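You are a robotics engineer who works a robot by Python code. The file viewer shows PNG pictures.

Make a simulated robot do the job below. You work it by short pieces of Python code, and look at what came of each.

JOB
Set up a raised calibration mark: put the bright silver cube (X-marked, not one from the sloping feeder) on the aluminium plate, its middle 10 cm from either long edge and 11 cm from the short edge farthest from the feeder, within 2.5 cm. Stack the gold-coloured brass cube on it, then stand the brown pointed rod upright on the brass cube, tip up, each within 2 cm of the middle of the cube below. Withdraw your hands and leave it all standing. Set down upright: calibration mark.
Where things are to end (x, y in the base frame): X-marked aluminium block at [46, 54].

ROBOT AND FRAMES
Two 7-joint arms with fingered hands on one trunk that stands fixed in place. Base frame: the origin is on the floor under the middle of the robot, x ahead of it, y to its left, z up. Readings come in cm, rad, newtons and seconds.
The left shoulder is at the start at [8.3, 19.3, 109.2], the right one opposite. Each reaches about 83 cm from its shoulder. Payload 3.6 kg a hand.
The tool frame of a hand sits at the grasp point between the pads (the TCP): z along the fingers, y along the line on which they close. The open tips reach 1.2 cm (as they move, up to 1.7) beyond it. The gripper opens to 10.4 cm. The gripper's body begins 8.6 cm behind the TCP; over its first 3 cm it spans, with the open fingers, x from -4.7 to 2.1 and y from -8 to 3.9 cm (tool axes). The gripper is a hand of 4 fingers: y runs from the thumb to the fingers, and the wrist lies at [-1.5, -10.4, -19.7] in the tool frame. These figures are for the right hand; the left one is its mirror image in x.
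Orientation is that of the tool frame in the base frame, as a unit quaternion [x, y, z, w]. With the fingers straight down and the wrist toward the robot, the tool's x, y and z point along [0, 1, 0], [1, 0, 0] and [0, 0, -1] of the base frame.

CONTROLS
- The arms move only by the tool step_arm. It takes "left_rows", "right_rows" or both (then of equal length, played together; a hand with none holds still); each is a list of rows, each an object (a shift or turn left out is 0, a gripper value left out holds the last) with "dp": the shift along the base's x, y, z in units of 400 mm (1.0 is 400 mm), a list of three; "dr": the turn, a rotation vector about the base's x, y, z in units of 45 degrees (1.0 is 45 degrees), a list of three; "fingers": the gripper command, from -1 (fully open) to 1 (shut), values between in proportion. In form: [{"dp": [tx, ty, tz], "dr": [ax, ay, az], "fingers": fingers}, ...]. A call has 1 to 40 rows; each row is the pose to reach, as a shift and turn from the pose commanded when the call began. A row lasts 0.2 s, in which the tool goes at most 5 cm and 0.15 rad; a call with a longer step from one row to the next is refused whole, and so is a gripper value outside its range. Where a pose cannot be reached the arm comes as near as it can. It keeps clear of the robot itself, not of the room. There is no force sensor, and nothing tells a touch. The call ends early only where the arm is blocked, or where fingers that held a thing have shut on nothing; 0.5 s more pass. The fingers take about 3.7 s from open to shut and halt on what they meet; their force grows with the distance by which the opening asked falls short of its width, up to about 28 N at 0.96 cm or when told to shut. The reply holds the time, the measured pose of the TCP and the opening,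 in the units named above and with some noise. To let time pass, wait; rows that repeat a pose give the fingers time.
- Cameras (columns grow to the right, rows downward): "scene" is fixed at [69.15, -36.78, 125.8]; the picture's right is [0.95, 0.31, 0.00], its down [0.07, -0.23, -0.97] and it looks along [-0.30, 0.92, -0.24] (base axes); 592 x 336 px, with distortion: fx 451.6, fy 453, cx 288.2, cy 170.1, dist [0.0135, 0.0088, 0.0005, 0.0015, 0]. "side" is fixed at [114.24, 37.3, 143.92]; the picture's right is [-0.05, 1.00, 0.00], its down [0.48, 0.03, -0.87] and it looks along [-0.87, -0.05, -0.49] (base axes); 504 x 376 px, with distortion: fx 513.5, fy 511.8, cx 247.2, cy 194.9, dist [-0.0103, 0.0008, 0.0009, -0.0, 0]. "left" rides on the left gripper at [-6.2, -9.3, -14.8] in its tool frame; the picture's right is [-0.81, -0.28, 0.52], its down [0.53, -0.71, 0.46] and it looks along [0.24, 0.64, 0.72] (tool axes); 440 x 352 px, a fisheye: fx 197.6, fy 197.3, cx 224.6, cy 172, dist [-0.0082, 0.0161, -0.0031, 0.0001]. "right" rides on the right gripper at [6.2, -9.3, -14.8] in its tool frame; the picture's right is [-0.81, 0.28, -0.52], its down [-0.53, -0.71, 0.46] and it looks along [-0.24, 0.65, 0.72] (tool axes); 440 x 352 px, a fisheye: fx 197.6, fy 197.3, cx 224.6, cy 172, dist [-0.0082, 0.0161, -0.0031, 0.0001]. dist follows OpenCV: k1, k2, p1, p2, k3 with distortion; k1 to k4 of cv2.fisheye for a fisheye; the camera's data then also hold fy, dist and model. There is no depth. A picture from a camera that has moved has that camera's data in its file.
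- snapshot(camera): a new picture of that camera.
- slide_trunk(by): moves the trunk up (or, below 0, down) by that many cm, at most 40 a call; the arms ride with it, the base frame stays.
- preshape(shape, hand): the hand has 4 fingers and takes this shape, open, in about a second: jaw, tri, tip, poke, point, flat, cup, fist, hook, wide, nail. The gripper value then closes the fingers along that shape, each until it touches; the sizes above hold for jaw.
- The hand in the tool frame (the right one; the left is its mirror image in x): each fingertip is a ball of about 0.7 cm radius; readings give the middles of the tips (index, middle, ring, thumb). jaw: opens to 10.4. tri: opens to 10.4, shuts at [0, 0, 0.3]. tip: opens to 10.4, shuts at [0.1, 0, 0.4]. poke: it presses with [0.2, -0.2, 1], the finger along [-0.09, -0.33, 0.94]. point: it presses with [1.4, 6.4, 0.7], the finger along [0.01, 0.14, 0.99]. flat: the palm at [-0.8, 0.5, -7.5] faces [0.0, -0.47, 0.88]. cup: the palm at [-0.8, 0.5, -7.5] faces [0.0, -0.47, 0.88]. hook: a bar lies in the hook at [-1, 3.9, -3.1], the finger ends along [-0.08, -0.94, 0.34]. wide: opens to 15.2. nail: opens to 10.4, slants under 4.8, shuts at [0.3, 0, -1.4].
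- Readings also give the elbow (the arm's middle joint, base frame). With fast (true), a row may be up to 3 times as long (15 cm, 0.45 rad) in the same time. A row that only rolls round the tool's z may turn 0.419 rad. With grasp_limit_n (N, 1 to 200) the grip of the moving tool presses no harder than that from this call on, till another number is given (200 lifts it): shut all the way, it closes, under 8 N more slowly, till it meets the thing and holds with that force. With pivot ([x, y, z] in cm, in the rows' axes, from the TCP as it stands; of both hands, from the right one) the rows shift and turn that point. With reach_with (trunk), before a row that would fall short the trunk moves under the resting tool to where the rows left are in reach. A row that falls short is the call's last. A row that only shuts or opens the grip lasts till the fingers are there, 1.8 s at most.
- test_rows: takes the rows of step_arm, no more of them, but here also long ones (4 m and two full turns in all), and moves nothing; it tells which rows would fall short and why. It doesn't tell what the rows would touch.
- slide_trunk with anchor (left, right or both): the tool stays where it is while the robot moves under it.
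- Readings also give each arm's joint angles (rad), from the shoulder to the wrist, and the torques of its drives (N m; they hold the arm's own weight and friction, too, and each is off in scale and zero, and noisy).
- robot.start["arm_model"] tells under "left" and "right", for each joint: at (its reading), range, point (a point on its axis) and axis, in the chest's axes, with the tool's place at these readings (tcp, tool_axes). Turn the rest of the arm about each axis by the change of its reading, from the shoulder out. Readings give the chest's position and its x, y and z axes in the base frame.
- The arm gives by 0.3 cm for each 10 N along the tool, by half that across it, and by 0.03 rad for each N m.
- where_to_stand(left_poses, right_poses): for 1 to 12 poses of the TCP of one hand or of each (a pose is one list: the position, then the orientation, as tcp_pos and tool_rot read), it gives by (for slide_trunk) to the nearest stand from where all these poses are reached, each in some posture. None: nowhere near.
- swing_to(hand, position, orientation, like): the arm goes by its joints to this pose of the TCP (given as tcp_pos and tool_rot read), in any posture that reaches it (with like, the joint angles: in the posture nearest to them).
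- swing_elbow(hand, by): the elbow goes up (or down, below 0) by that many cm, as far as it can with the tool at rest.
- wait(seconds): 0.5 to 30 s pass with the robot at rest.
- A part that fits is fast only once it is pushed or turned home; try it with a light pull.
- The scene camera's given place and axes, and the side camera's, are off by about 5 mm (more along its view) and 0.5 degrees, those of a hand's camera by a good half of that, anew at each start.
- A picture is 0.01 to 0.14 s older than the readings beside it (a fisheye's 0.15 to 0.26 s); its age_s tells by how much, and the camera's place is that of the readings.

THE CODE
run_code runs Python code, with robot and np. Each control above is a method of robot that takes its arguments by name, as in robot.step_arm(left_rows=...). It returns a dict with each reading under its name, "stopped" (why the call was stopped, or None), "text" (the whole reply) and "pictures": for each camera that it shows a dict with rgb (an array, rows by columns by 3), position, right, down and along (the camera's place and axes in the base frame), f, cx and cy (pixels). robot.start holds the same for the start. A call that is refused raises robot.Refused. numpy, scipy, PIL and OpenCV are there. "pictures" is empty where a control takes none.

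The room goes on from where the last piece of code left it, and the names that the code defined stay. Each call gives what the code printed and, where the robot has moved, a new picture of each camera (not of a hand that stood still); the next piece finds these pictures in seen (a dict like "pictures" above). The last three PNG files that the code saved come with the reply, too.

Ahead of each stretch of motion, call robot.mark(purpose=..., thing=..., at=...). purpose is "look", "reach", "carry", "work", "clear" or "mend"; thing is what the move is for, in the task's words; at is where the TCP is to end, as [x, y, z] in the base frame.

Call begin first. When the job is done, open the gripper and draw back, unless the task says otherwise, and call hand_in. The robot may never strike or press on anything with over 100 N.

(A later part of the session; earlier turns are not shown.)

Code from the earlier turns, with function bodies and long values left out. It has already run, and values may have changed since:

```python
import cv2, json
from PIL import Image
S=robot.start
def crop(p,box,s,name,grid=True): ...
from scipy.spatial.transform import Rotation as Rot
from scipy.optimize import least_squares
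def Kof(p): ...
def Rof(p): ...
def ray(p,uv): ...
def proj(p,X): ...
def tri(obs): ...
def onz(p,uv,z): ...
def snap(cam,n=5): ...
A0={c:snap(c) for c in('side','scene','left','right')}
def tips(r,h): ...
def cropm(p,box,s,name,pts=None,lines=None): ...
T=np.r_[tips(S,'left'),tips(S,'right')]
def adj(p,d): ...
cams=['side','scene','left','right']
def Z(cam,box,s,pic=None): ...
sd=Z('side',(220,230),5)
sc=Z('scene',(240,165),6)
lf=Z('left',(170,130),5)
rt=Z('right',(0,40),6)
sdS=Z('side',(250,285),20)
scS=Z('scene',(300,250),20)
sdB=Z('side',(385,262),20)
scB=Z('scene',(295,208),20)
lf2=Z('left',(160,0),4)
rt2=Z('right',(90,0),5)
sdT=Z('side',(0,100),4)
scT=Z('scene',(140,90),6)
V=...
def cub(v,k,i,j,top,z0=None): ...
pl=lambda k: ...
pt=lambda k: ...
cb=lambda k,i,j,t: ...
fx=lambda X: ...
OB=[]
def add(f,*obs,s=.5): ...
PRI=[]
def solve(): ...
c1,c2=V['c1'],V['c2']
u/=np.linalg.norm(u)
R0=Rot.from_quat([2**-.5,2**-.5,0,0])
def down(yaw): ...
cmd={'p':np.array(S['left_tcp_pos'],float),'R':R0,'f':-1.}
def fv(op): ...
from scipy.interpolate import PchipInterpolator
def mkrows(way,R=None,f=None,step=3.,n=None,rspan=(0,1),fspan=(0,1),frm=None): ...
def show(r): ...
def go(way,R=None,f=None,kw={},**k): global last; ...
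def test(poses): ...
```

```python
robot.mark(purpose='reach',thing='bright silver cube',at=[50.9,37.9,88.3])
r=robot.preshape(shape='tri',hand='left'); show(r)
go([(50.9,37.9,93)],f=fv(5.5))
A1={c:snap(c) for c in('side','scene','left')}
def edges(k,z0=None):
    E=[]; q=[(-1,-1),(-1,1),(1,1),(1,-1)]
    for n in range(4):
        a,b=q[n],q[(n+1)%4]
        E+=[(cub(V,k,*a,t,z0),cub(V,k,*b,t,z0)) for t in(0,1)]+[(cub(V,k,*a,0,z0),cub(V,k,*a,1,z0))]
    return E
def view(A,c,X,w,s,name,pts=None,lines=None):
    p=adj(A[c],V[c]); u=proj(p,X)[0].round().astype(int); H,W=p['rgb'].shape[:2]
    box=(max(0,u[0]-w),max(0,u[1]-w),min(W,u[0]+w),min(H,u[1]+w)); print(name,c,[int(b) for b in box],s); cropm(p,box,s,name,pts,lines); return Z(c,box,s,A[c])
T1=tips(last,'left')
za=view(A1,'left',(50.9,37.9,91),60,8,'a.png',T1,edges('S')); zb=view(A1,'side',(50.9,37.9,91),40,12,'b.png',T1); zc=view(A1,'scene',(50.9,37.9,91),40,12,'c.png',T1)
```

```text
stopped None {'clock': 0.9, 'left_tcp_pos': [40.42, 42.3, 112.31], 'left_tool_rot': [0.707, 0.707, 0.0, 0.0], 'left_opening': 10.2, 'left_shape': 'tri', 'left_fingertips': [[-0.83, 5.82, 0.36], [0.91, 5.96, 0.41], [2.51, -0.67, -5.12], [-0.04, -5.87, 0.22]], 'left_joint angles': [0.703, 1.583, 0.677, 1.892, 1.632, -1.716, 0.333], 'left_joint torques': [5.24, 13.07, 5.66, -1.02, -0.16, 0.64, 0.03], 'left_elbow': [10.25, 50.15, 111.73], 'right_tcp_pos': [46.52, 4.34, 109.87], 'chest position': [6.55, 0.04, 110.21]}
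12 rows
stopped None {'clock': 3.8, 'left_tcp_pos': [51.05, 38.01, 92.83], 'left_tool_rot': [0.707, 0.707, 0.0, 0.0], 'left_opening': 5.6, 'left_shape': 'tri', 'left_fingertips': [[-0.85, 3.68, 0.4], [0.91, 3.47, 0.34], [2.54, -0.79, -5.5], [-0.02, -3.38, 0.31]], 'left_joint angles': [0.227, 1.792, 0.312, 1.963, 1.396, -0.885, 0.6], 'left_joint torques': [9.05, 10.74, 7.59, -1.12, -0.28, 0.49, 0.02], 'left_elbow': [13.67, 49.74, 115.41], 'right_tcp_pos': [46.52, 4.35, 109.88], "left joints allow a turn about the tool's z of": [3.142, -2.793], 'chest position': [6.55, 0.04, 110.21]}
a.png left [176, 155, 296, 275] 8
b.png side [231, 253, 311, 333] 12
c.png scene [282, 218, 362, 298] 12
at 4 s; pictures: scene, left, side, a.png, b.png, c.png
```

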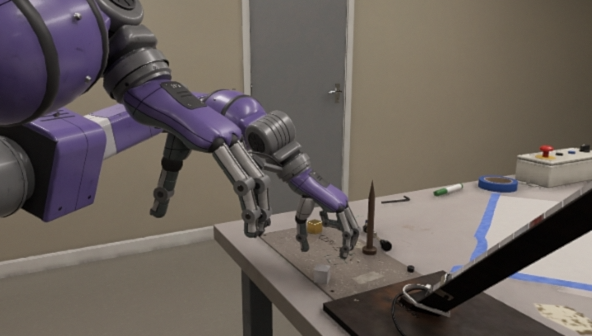

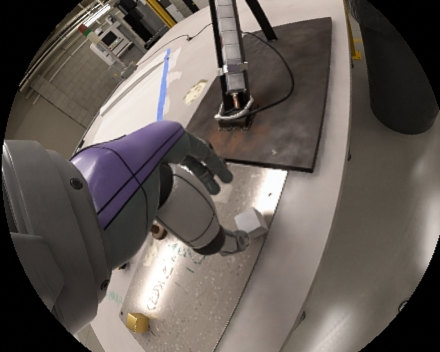

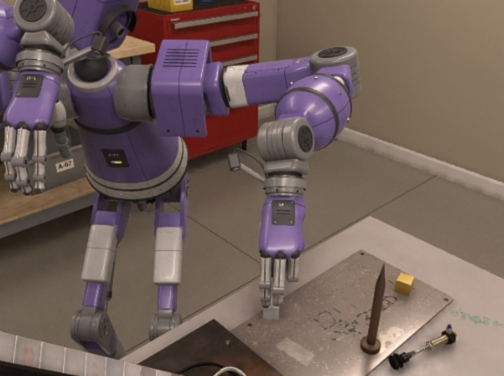

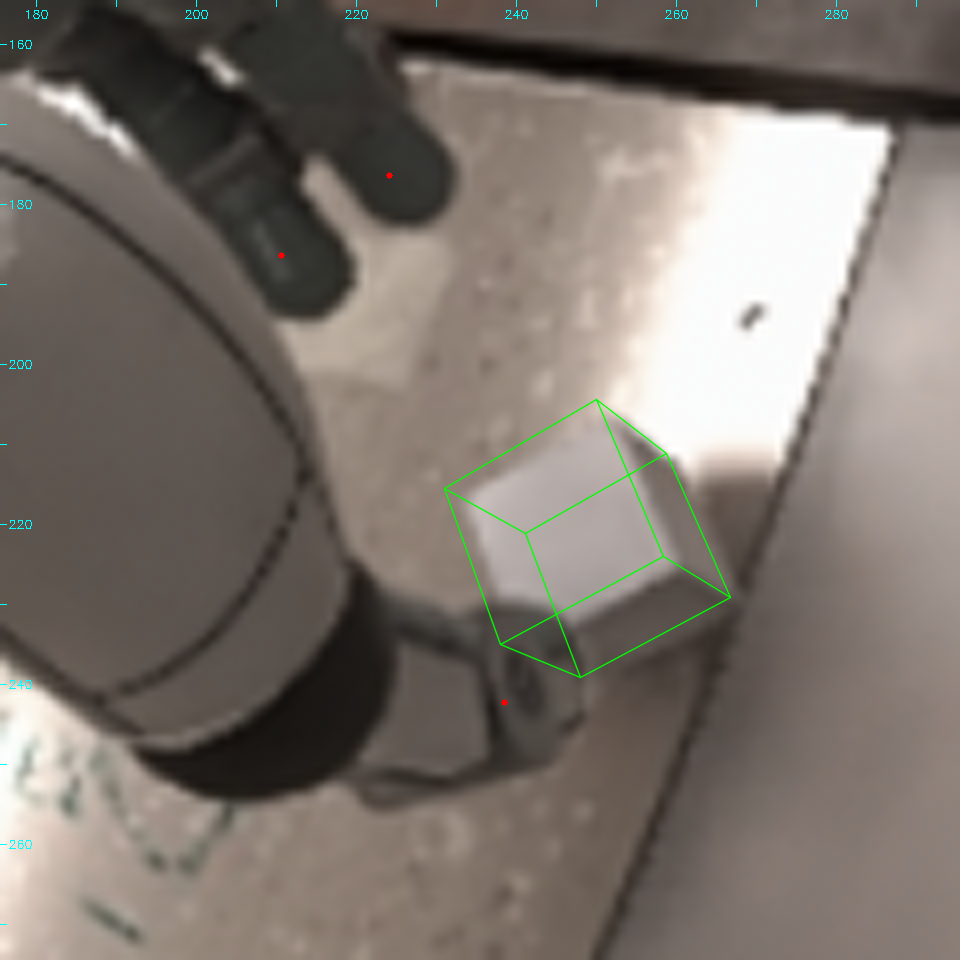

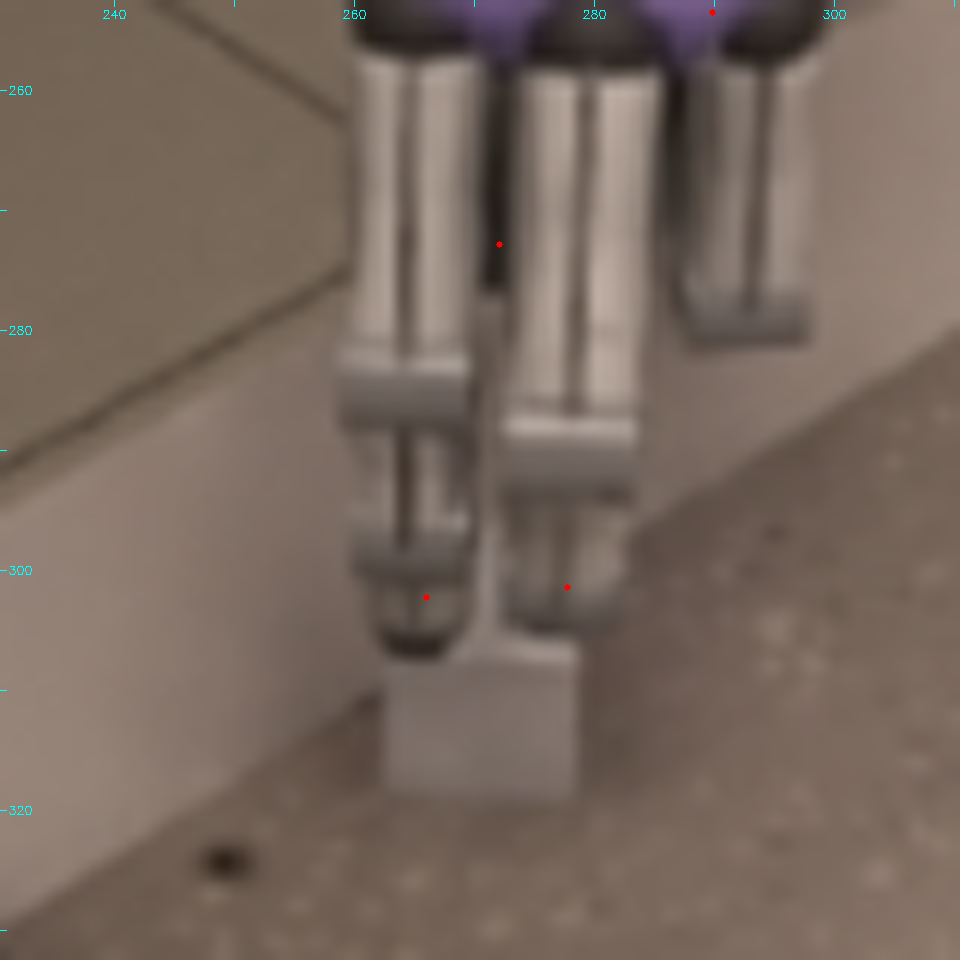

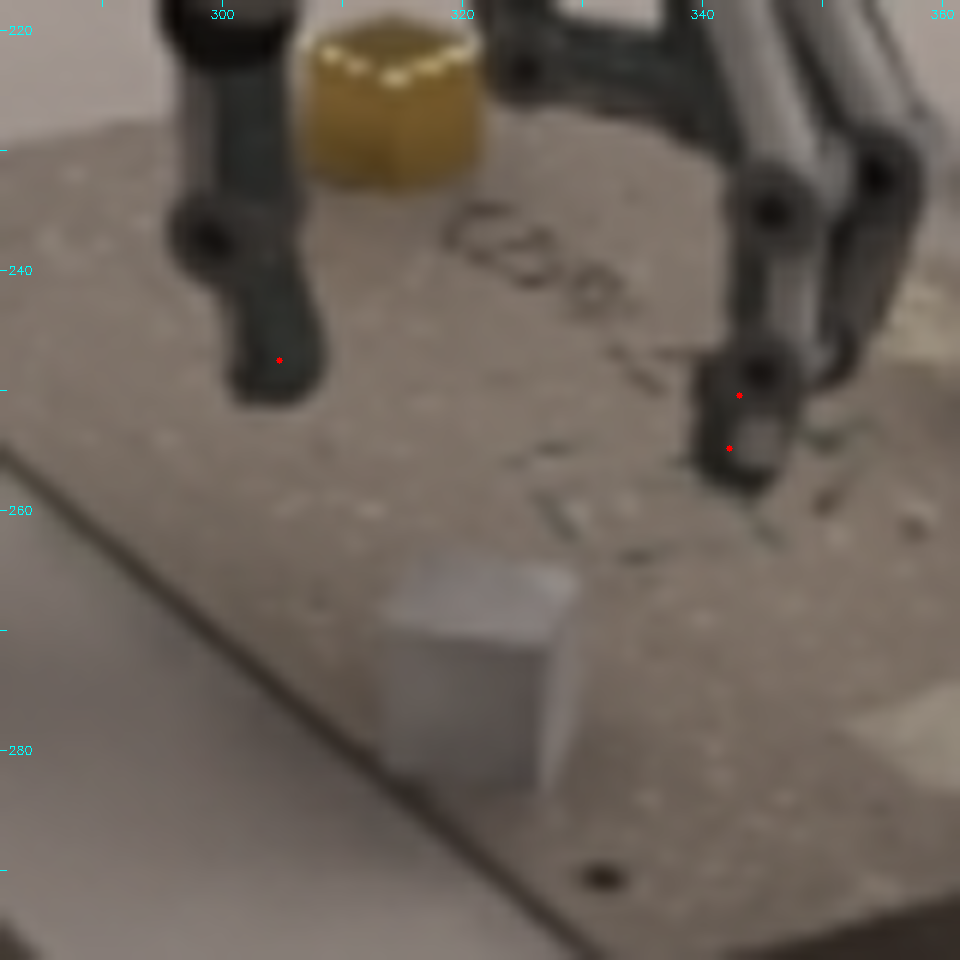

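```python
q=robot.snapshot(camera='left'); print(q['text']); print(A1['left']['position'],last['pictures'].get('left',{}).get('position'))
add(cb('S',1,1,1),za(464,499)); add(cb('S',1,-1,1),za(612,413)); add(cb('S',-1,-1,1),za(682,566)); add(cb('S',-1,-1,0),za(741,603),s=.8);add(cb('S',1,-1,0),za(678,462),s=.8)
add(pl('h3'),za(751,317))
add(fx(T1[0]),za(401,173),zb(417,605),zc(735,447),s=.8); add(fx(T1[1]),za(299,264),zb(560,585),s=.8); add(fx(T1[3]),zc(277,360),s=.8)
zb=view(A1,'left',(43.5,60.7,88),25,16,'a.png',None,edges('B'))
zc=view(A1,'left',(57.4,52.8,88),40,10,'b.png',[(57.38,52.83,87.6)])
zd=view(A1,'left',V['spot'],50,8,'c.png')
```

```text
taken
[ 41.78  31.63 107.68] None
a.png left [110, 297, 160, 347] 16
b.png left [114, 188, 194, 268] 10
c.png left [222, 100, 322, 200] 8
at 4 s; pictures: a.png, b.png, c.png
```

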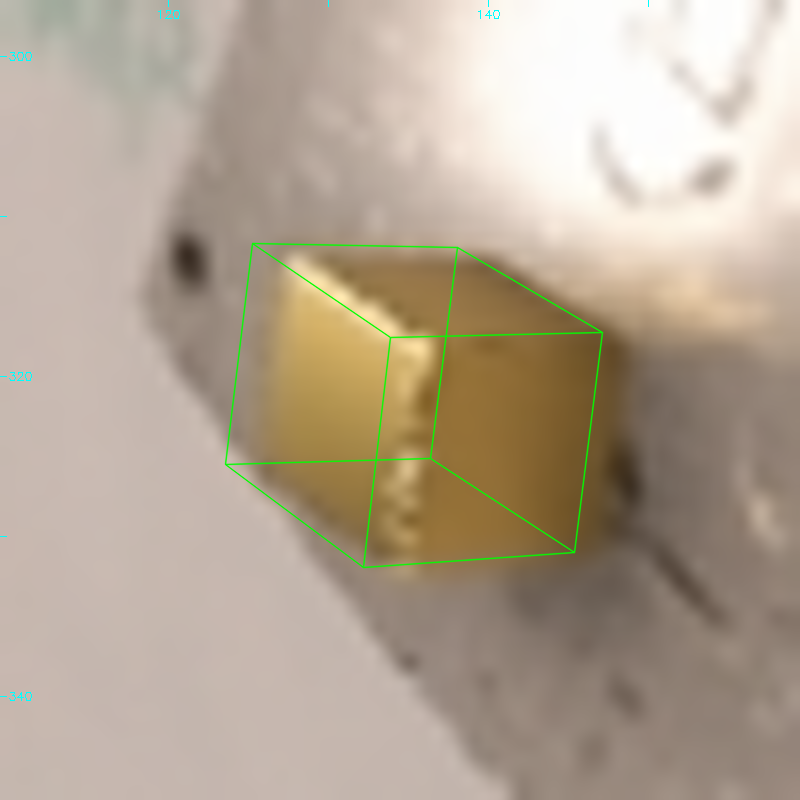

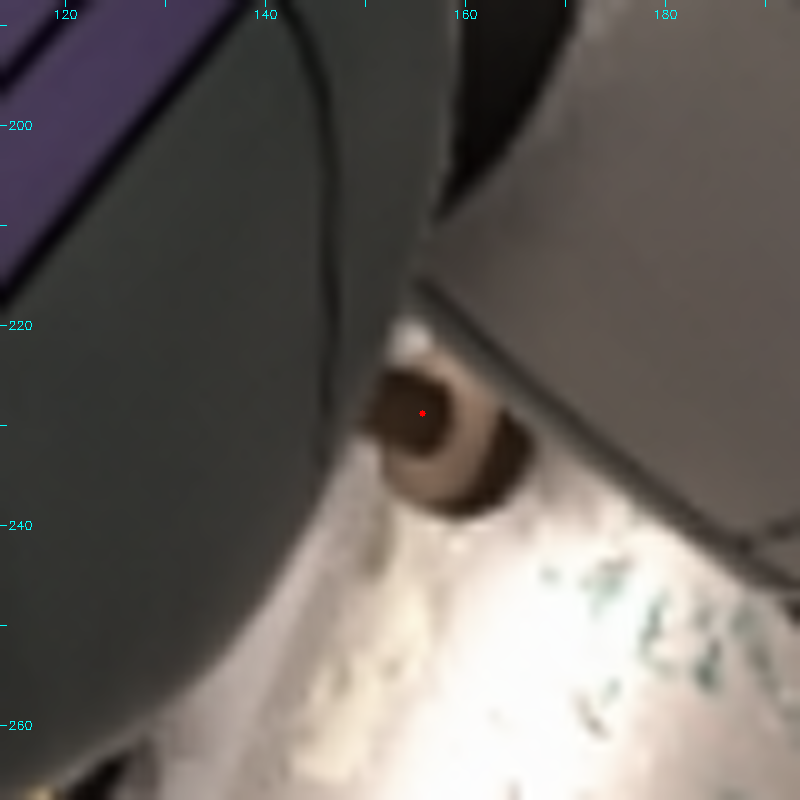

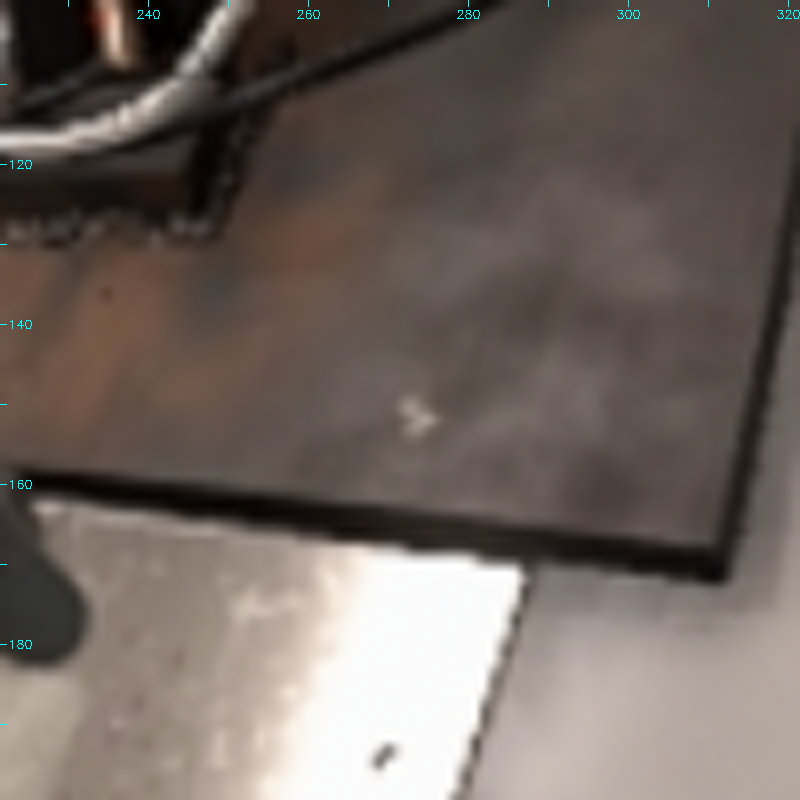

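```python
add(pl('h2'),zb(188,260)); add(pl('c2'),zb(136,303),s=.8)
add(cb('B',1,1,1),zb(285,253)); add(cb('B',1,-1,1),zb(422,345)); add(cb('B',-1,-1,1),zb(396,585)); add(cb('B',-1,1,1),zb(254,474)); add(cb('B',1,-1,0),zb(632,339)); add(cb('B',1,1,0),zb(484,254))
add(pt('spot'),zd(417,417)); add(pt('fa'),zd(722,552),s=1.5)
add(lambda v:np.r_[v['rod'][:2],v['zp'][0]+v['rod'][3]],zc(425,421),s=1)
solve()
c1,c2=V['c1'],V['c2']; print(np.linalg.norm(c2-c1)); u=(V['h3']-V['h1']);u/=np.linalg.norm(u); print(u,(c1+c2)/2+11*u)
za=view(A1,'left',(50.9,37.9,91),60,8,'a.png',T1,edges('S'))
```

```text
zp [86.621] +- [0.07]
h1 [33.022 55.235] +- [0.12 0.12]
h2 [45.591 67.489] +- [0.12 0.14]
h3 [53.469 34.725] +- [0.08 0.07]
c1 [31.408 55.167] +- [0.14 0.12]
c2 [45.211 68.836] +- [0.14 0.14]
rod [57.302 52.946 15.678  0.937] +- [0.1  0.1  0.13 0.1 ]
spot [58.119 31.573 87.371] +- [0.08 0.07 0.09]
knob [65.964 46.783 87.106] +- [0.12 0.17 0.15]
S [50.823 37.968  0.005  2.477] +- [0.06 0.05 0.01 0.02]
B [43.409 60.824 -0.476  2.514] +- [0.09 0.1  0.02 0.03]
fa [53.146 28.925 87.245] +- [0.11 0.13 0.15]
fb [71.758 47.423 87.295] +- [0.17 0.26 0.21]
far [166.321 -25.053  86.977] +- [5.55 2.08 1.73]
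side [-0.034 -0.156 -0.071  0.002 -0.003  0.003] +- [0.25 0.26 0.21 0.   0.   0.  ]
scene [-0.351 -0.049  1.26  -0.008  0.002 -0.002] +- [0.2  0.17 0.3  0.   0.   0.  ]
left [-0.43  -0.021  0.346  0.007 -0.006 -0.002] +- [0.07 0.07 0.1  0.   0.   0.  ]
right [ 0.052  0.124  0.081  0.    -0.002  0.002] +- [0.18 0.14 0.21 0.   0.   0.  ]
rms 0.49574680760981416 [(58, 'left', array([ 2. , -0.5]))]
19.426361181339487
[ 0.70602117 -0.70819073] [46.07540501 54.21126545]
a.png left [178, 155, 298, 275] 8
at 4 s; pictures: a.png
```

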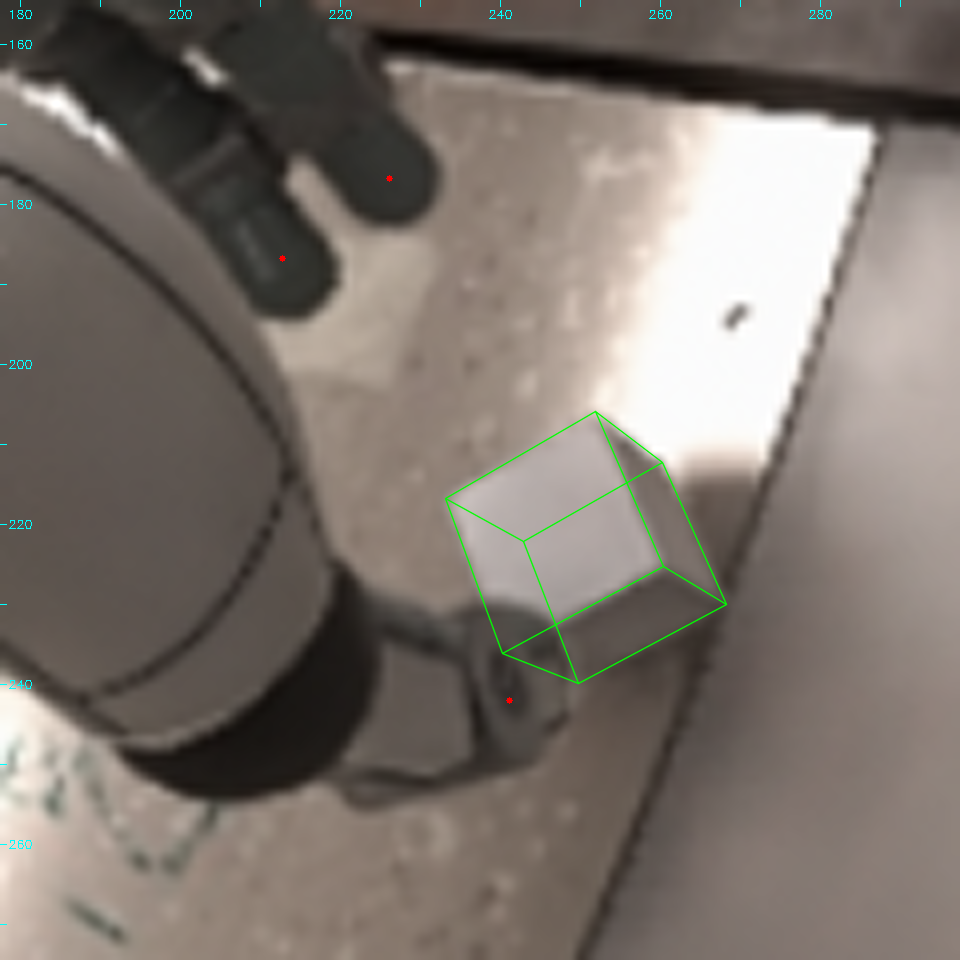

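```python
cmd['p']=np.array(last['left_tcp_pos'])
robot.mark(purpose='reach',thing='bright silver cube',at=[50.82,37.97,88.35])
go([(50.82,37.97,88.35)],f=fv(4.0),n=5)
if np.linalg.norm(np.array(last['left_tcp_pos'])-cmd['p'])<.35:
    last=robot.step_arm(left_rows=[{'fingers':1}],grasp_limit_n=8); cmd['f']=1; show(last)
A2={c:snap(c,3) for c in('side','scene','left')}
T2=tips(last,'left')
za=view(A2,'left',(50.9,37.9,88),50,8,'a.png',T2,edges('S')); zb=view(A2,'side',(50.9,37.9,89),30,12,'b.png',T2); zc=view(A2,'scene',(50.9,37.9,89),30,12,'c.png',T2,edges('S'))
```

```text
5 rows
stopped None {'clock': 5.3, 'left_tcp_pos': [50.7, 37.79, 88.22], 'left_tool_rot': [0.707, 0.707, 0.0, 0.0], 'left_opening': 3.89, 'left_shape': 'tri', 'left_fingertips': [[-0.82, 2.6, 0.34], [0.82, 2.67, 0.27], [2.56, -0.68, -5.63], [-0.03, -2.42, 0.38]], 'left_joint angles': [0.134, 1.775, 0.274, 1.988, 1.271, -0.787, 0.682], 'left_joint torques': [8.15, 11.26, 7.76, -1.36, -0.12, 0.58, -0.01], 'left_elbow': [14.14, 49.79, 114.3], 'right_tcp_pos': [46.52, 4.35, 109.88], "left joints allow a turn about the tool's z of": [3.142, -2.793], 'chest position': [6.55, 0.04, 110.21]}
stopped None {'clock': 7.0, 'left_tcp_pos': [50.71, 37.78, 88.24], 'left_tool_rot': [0.707, 0.707, 0.0, 0.0], 'left_opening': 2.21, 'left_shape': 'tri', 'left_fingertips': [[-0.9, 1.57, 0.42], [0.9, 1.76, 0.27], [2.46, -0.7, -5.96], [-0.01, -1.89, 0.3]], 'left_joint angles': [0.134, 1.775, 0.274, 1.988, 1.271, -0.787, 0.682], 'left_joint torques': [8.21, 10.43, 7.75, -1.08, -0.23, 0.55, 0.01], 'left_elbow': [14.14, 49.79, 114.3], 'right_tcp_pos': [46.52, 4.34, 109.87], "left joints allow a turn about the tool's z of": [3.142, -2.793], 'chest position': [6.55, 0.04, 110.21]}
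a.png left [178, 158, 278, 258] 8
b.png side [240, 273, 300, 333] 12
c.png scene [292, 238, 352, 298] 12
at 7 s; pictures: scene, left, side, a.png, b.png, c.png
```

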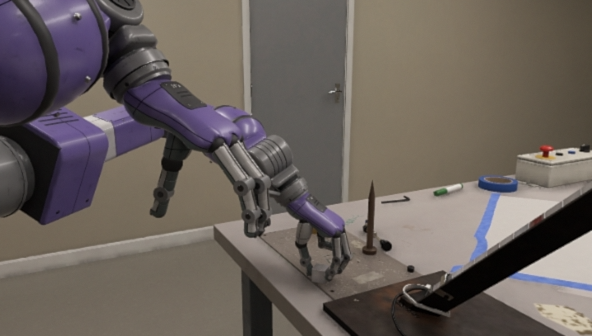

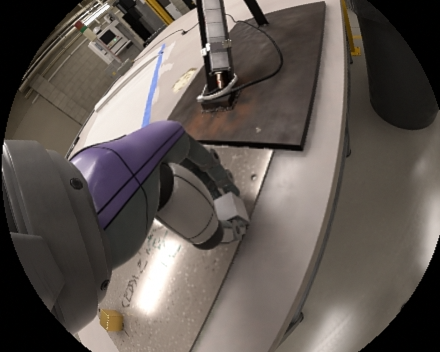

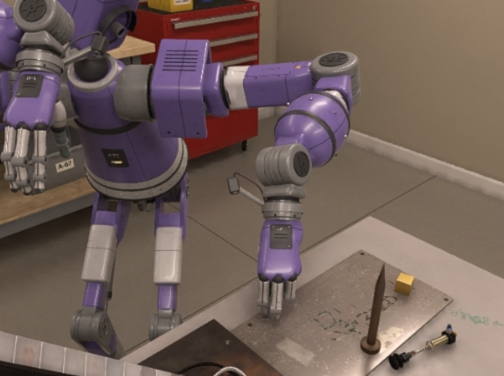

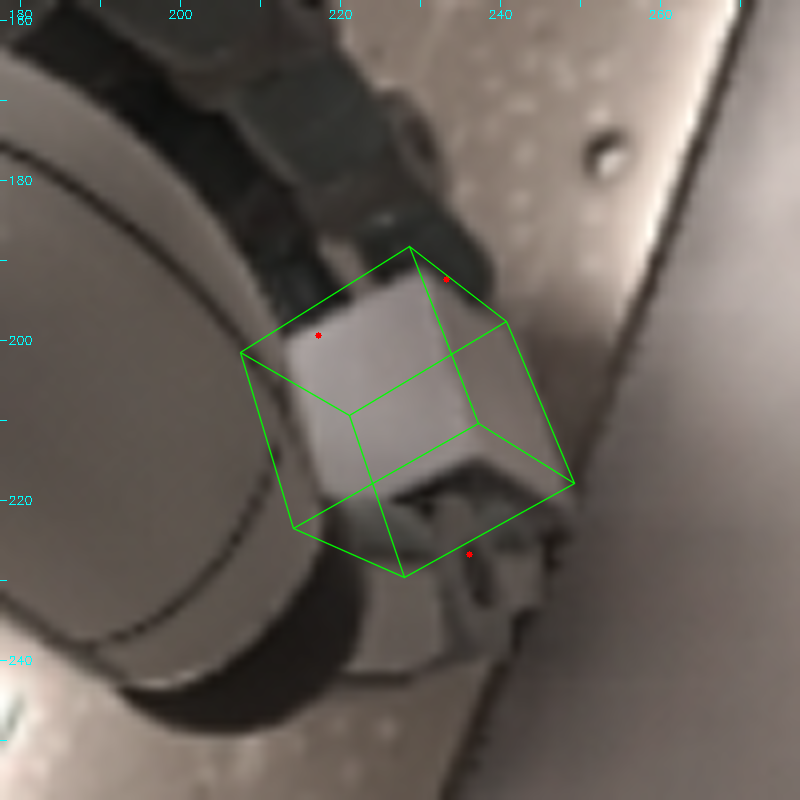

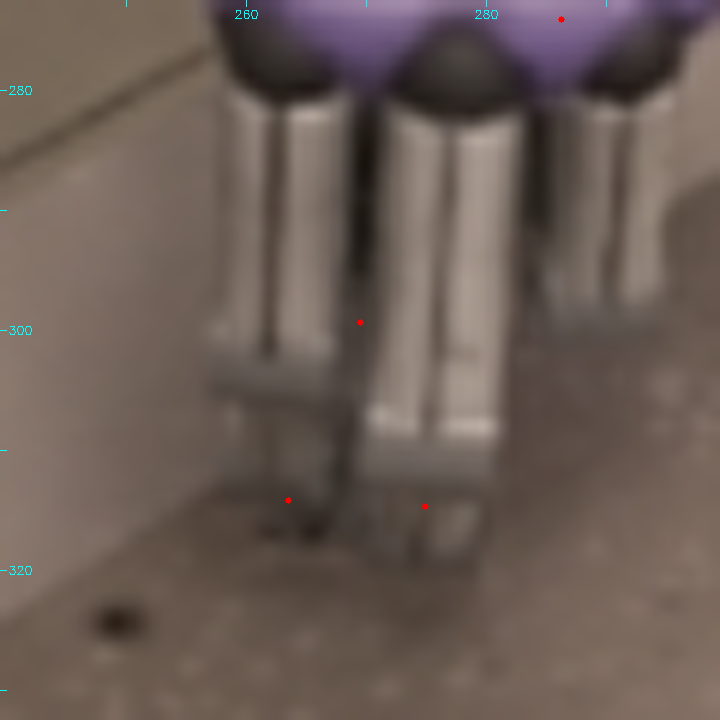

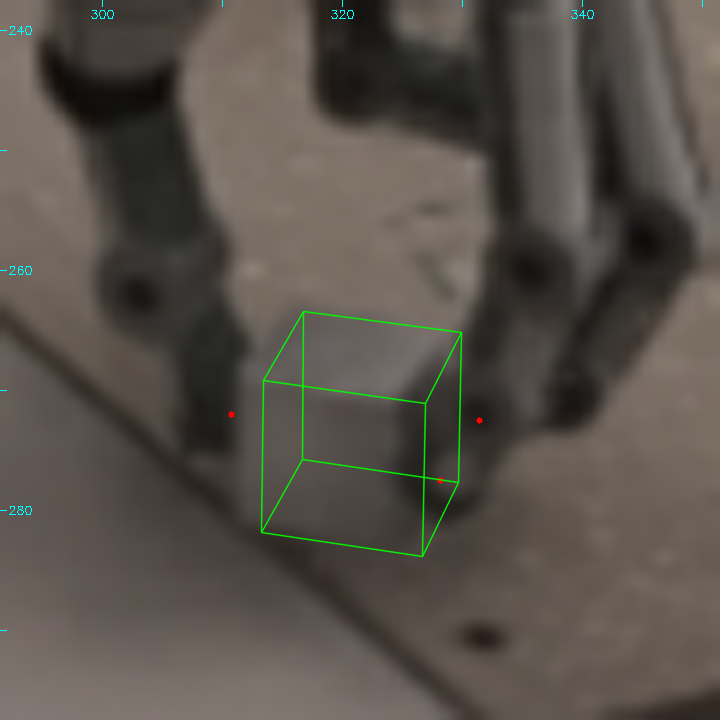

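```python
cmd['p']=np.array([50.69,37.83,88.38])
robot.mark(purpose='carry',thing='bright silver cube',at=[46.2,54.05,88.25])
go([(50.4,38.8,92),(48.4,46,93.2),(46.4,53.4,92),(46.2,54.05,89.4)],R=down(-27),rspan=(.15,.85))
A3={c:snap(c,4) for c in('side','scene','left')}
T3=tips(last,'left'); r3=last
za=view(A3,'left',(46.2,54,89),40,12,'a.png',T3); zb=view(A3,'side',(46.2,54,89),25,16,'b.png',T3); zc=view(A3,'scene',(46.2,54,89),25,16,'c.png',T3)
```

```text
11 rows
stopped None {'clock': 9.7, 'left_tcp_pos': [45.89, 54.2, 89.44], 'left_tool_rot': [0.852, 0.523, 0.001, 0.0], 'left_opening': 2.2, 'left_shape': 'tri', 'left_fingertips': [[-0.9, 1.57, 0.42], [0.9, 1.76, 0.27], [2.52, -0.39, -6.63], [-0.01, -1.89, 0.3]], 'left_joint angles': [0.468, 1.391, 0.349, 1.374, 1.777, -1.279, -0.754], 'left_joint torques': [6.37, 15.53, 7.61, 1.3, 0.41, 0.52, 0.02], 'left_elbow': [10.27, 50.18, 104.3], 'right_tcp_pos': [46.52, 4.35, 109.88], "left joints allow a turn about the tool's z of": [0.0, -3.84], 'chest position': [6.6, 0.04, 110.2]}
a.png left [190, 169, 270, 249] 12
b.png side [342, 263, 392, 313] 16
c.png scene [294, 208, 344, 258] 16
at 10 s; pictures: scene, left, side, a.png, b.png, c.png
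```

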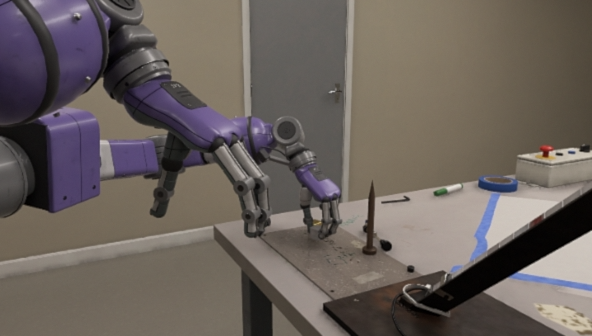

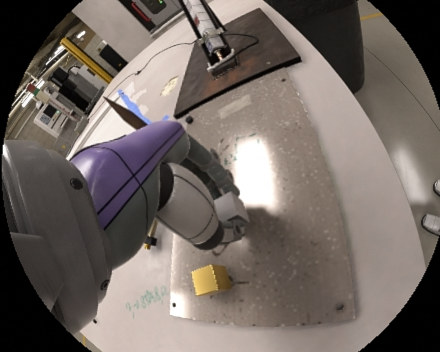

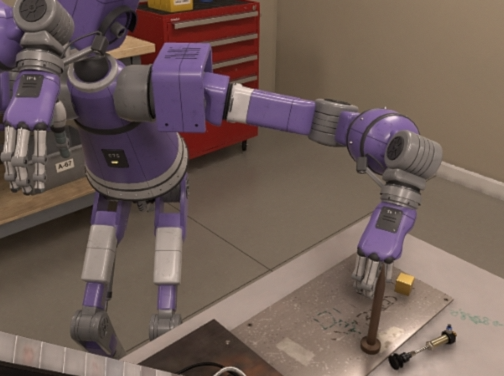

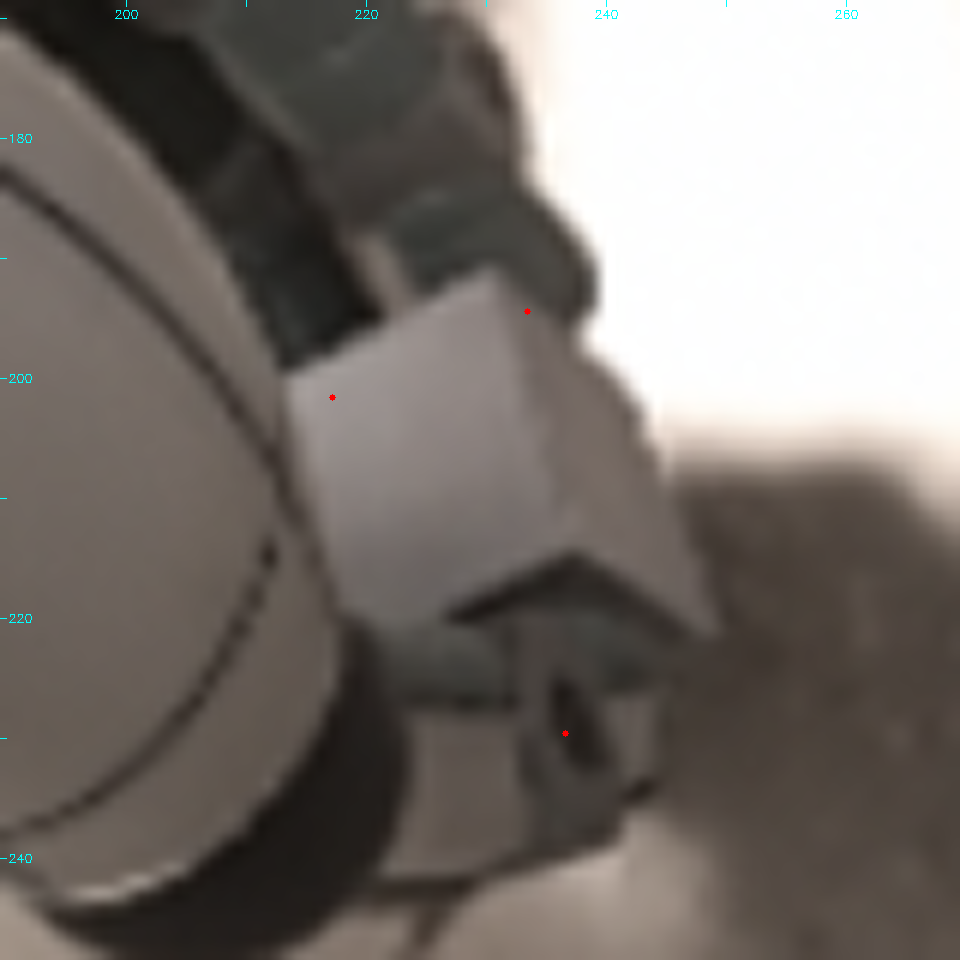

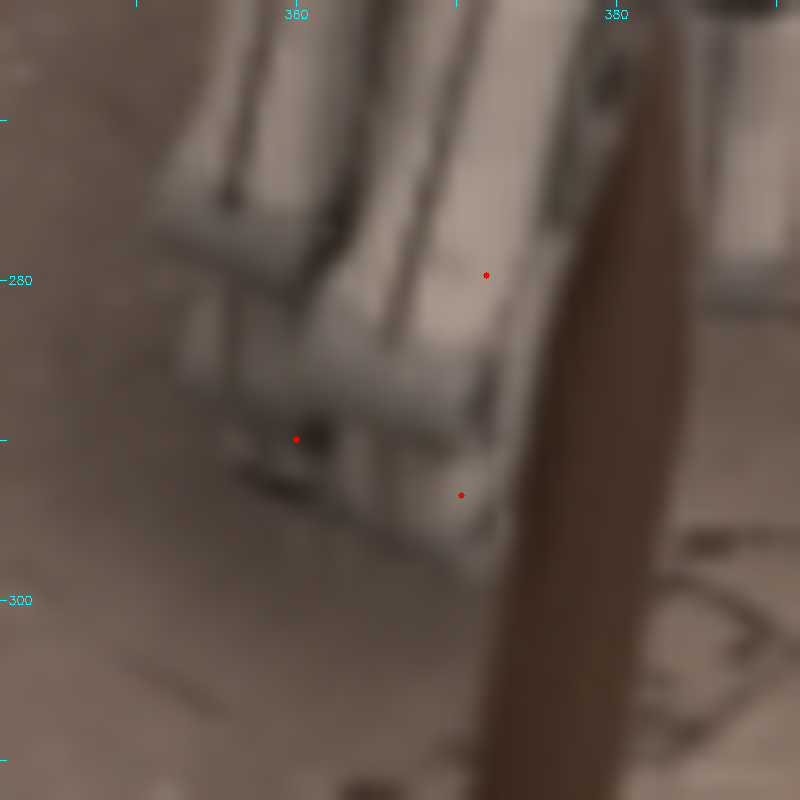

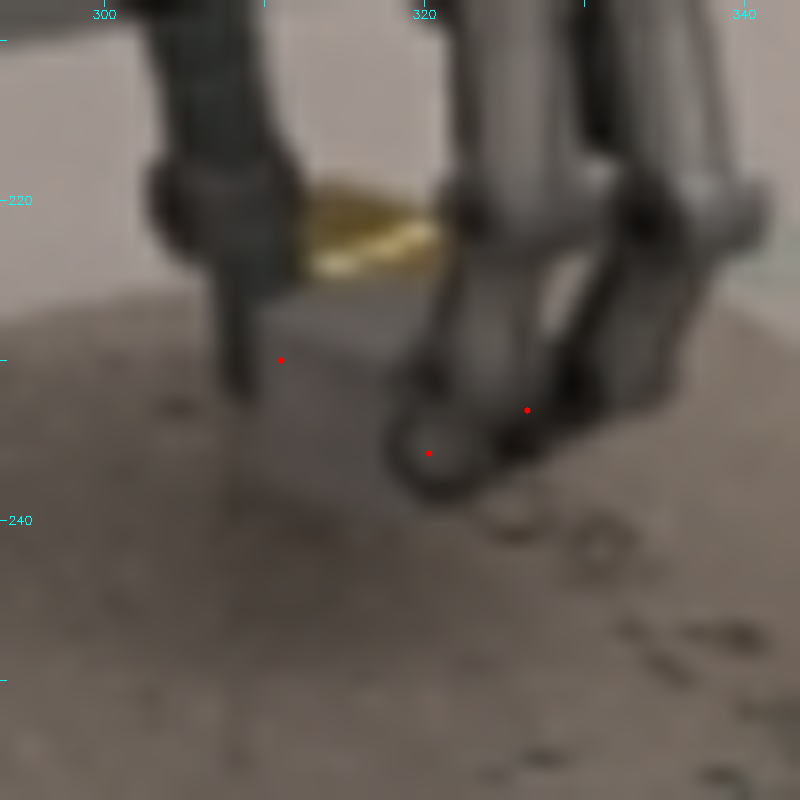

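```python
zp=V['zp'][0]
za=view(A3,'left',(43.4,60.8,88),25,16,'a.png',None,edges('B'))
cropm(adj(A3['left'],V['left']),(160,280,370,335),7,'b.png',[np.r_[V[k],zp] for k in('h1','h2','c1','c2')]); zb=Z('left',(160,280),7,A3['left'])
cropm(adj(A3['left'],V['left']),(90,60,300,140),7,'c.png',[np.r_[V['h3'],zp],V['knob'],np.r_[V['rod'][:2],zp+V['rod'][2]]]); zc=Z('left',(90,60),7,A3['left'])
```

```text
a.png left [186, 258, 236, 308] 16
at 10 s; pictures: a.png, b.png, c.png
```

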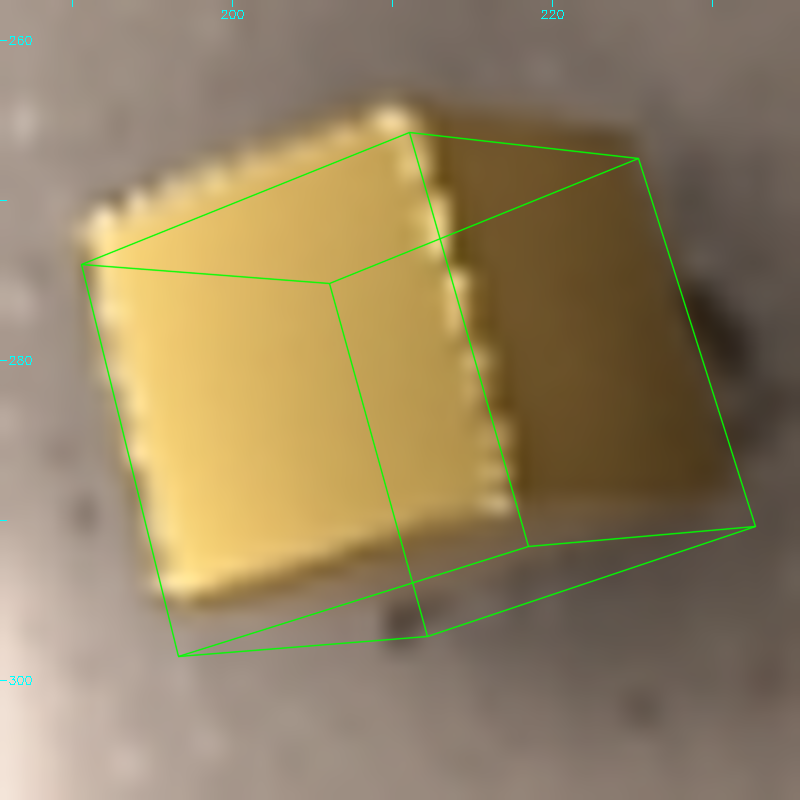

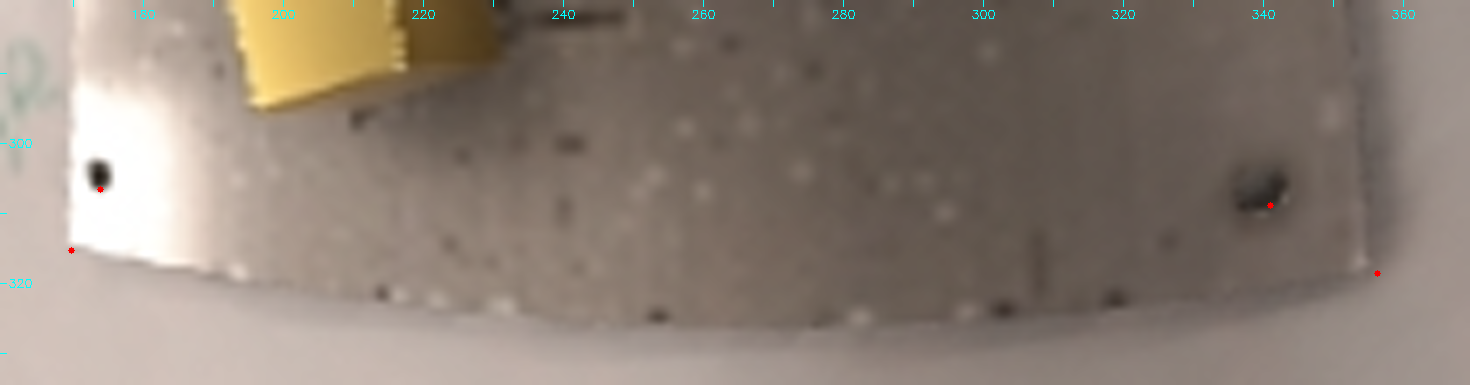

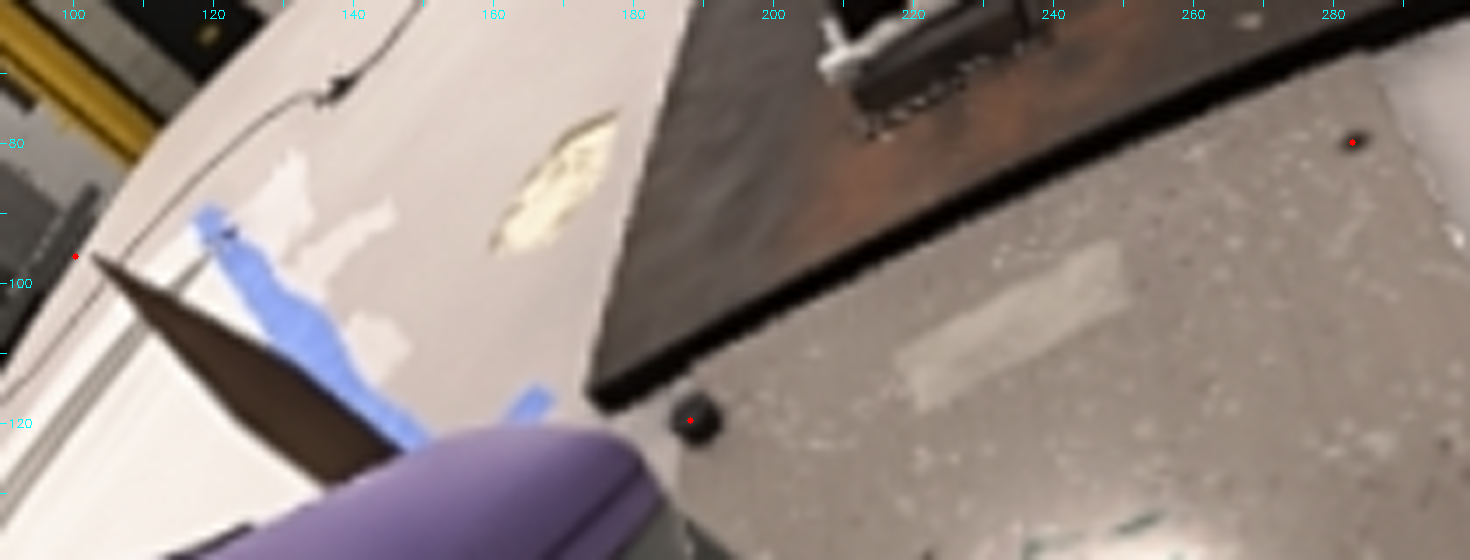

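```python
add(cb('B',1,1,1),za(75,215)); add(cb('B',1,-1,1),za(410,97)); add(cb('B',-1,-1,1),za(522,515)); add(cb('B',-1,1,1),za(155,607)); add(cb('B',1,-1,0),za(632,132)); add(cb('B',-1,-1,0),za(742,497))
add(pl('h2'),zb(99,175)); add(pl('h1'),zb(1261,190)); add(pl('c2'),zb(68,245)); add(pl('c1'),zb(1368,267))
add(pl('h3'),zc(1353,141)); add(pt('knob'),zc(696,419)); add(pt('spot'),zc(1247,20)); add(pt('fb'),zc(586,390),s=1)
add(lambda v:np.r_[v['rod'][:2],v['zp'][0]+v['rod'][2]],zc(90,253),s=1)
solve()
c1,c2=V['c1'],V['c2']; print(np.linalg.norm(c2-c1)); u=(V['h3']-V['h1']);u/=np.linalg.norm(u); print(u,(c1+c2)/2+11*u)
def fitcube(obs,x0,s=2.5,free=True):
    def res(x):
        R=Rot.from_euler('xyz',x[3:],degrees=True); r=[]
        for ijk,(c,p,uv) in obs: r+=list((proj(adj(p,V[c]),x[:3]+R.apply(np.array(ijk)*s/2))[0]-uv)/.5)
        return np.r_[r,x[3:5]/(5 if free else .01),(x[2]-x0[2])/(.3 if free else .03)]
    o=least_squares(res,np.array(x0,float)); print('cube',o.x.round(2),o.fun.round(1)); return o.x
zz=Z('left',(190,169),12,A3['left'])
fitcube([((1,1,1),zz(283,378)),((1,-1,1),zz(492,266)),((-1,-1,1),zz(574,548)),((-1,-1,-1),zz(722,640)),((1,-1,-1),zz(630,378))],[45.9,54.2,89.07,0,0,-27])
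```

```text
zp [86.705] +- [0.06]
h1 [33.206 55.13 ] +- [0.08 0.07]
h2 [45.732 67.234] +- [0.08 0.08]
h3 [53.428 34.632] +- [0.07 0.06]
c1 [31.544 55.134] +- [0.08 0.07]
c2 [45.298 68.654] +- [0.08 0.08]
rod [57.319 52.778 15.535  0.927] +- [0.08 0.07 0.09 0.09]
spot [58.072 31.476 87.471] +- [0.07 0.06 0.08]
knob [65.903 46.57  87.17 ] +- [0.1  0.09 0.1 ]
S [50.814 37.886  0.002  2.462] +- [0.05 0.05 0.01 0.02]
B [43.545 60.632 -0.498  2.503] +- [0.06 0.06 0.01 0.02]
fa [53.116 28.837 87.351] +- [0.11 0.12 0.15]
fb [71.653 47.08  87.437] +- [0.15 0.15 0.15]
far [163.913 -24.558  87.936] +- [5.32 2.04 1.64]
side [-0.112 -0.081  0.214  0.001 -0.004  0.   ] +- [0.23 0.24 0.17 0.   0.   0.  ]
scene [-0.561 -0.007  1.642 -0.008 -0.001 -0.004] +- [0.18 0.17 0.27 0.   0.   0.  ]
left [-0.405  0.036  0.301  0.002 -0.007 -0.003] +- [0.06 0.06 0.08 0.   0.   0.  ]
right [ 0.038  0.122  0.057  0.001 -0.003  0.001] +- [0.18 0.14 0.21 0.   0.   0.  ]
rms 0.5849367871153165 [(58, 'left', array([ 2.5, -0.9]))]
19.286559764142805
[ 0.70230255 -0.71187859] [46.14613074 54.06306405]
cube [ 46.66  54.19  88.15   0.06   0.68 -34.63] [-4.9  1.6  3.   0.2 -0.2 -0.5 -1.3 -1.3  3.2 -0.2  0.   0.1 -3.1]
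at 10 s; pictures: none, as the robot has not moved
```

```python
robot.mark(purpose='carry',thing='bright silver cube',at=[46.1,54.1,88.2])
go([(46.35,54.0,88.13)],n=3)
robot.mark(purpose='clear',thing='bright silver cube',at=[46.1,54.1,92])
last=robot.step_arm(left_rows=[{'fingers':fv(4.6)}]); cmd['f']=fv(4.6); show(last)
A4={c:snap(c,4) for c in('side','scene','left')}
za=view(A4,'left',(46.1,54.1,88),35,12,'a.png'); zc=view(A4,'scene',(46.1,54.1,88),25,16,'c.png')
```

```text
3 rows
stopped None {'clock': 10.8, 'left_tcp_pos': [46.34, 54.08, 88.17], 'left_tool_rot': [0.852, 0.523, 0.001, 0.0], 'left_opening': 2.21, 'left_shape': 'tri', 'left_fingertips': [[-0.9, 1.57, 0.42], [0.9, 1.73, 0.27], [2.52, -0.39, -6.63], [-0.01, -1.89, 0.3]], 'left_joint angles': [0.487, 1.391, 0.29, 1.365, 1.787, -1.241, -0.768], 'left_joint torques': [6.95, 15.42, 6.68, 0.9, 0.49, 0.34, -0.03], 'left_elbow': [10.66, 50.03, 103.96], 'right_tcp_pos': [46.51, 4.34, 109.88], "left joints allow a turn about the tool's z of": [0.0, -3.84], 'chest position': [6.59, 0.03, 110.21]}
stopped None {'clock': 12.2, 'left_tcp_pos': [46.08, 54.09, 88.13], 'left_tool_rot': [0.852, 0.523, 0.001, 0.0], 'left_opening': 4.57, 'left_shape': 'tri', 'left_fingertips': [[-0.92, 3.04, 0.41], [0.83, 3.04, 0.32], [2.51, -0.71, -5.58], [0.01, -3.17, 0.26]], 'left_joint angles': [0.487, 1.391, 0.29, 1.365, 1.787, -1.241, -0.768], 'left_joint torques': [7.07, 15.93, 7.4, 1.2, 0.5, 0.43, 0.01], 'left_elbow': [10.75, 50.2, 104.09], 'right_tcp_pos': [46.52, 4.34, 109.87], "left joints allow a turn about the tool's z of": [0.0, -3.84], 'chest position': [6.6, 0.04, 110.2]}
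a.png left [195, 176, 265, 246] 12
c.png scene [293, 212, 343, 262] 16
at 12 s; pictures: scene, left, side, a.png, c.png
```

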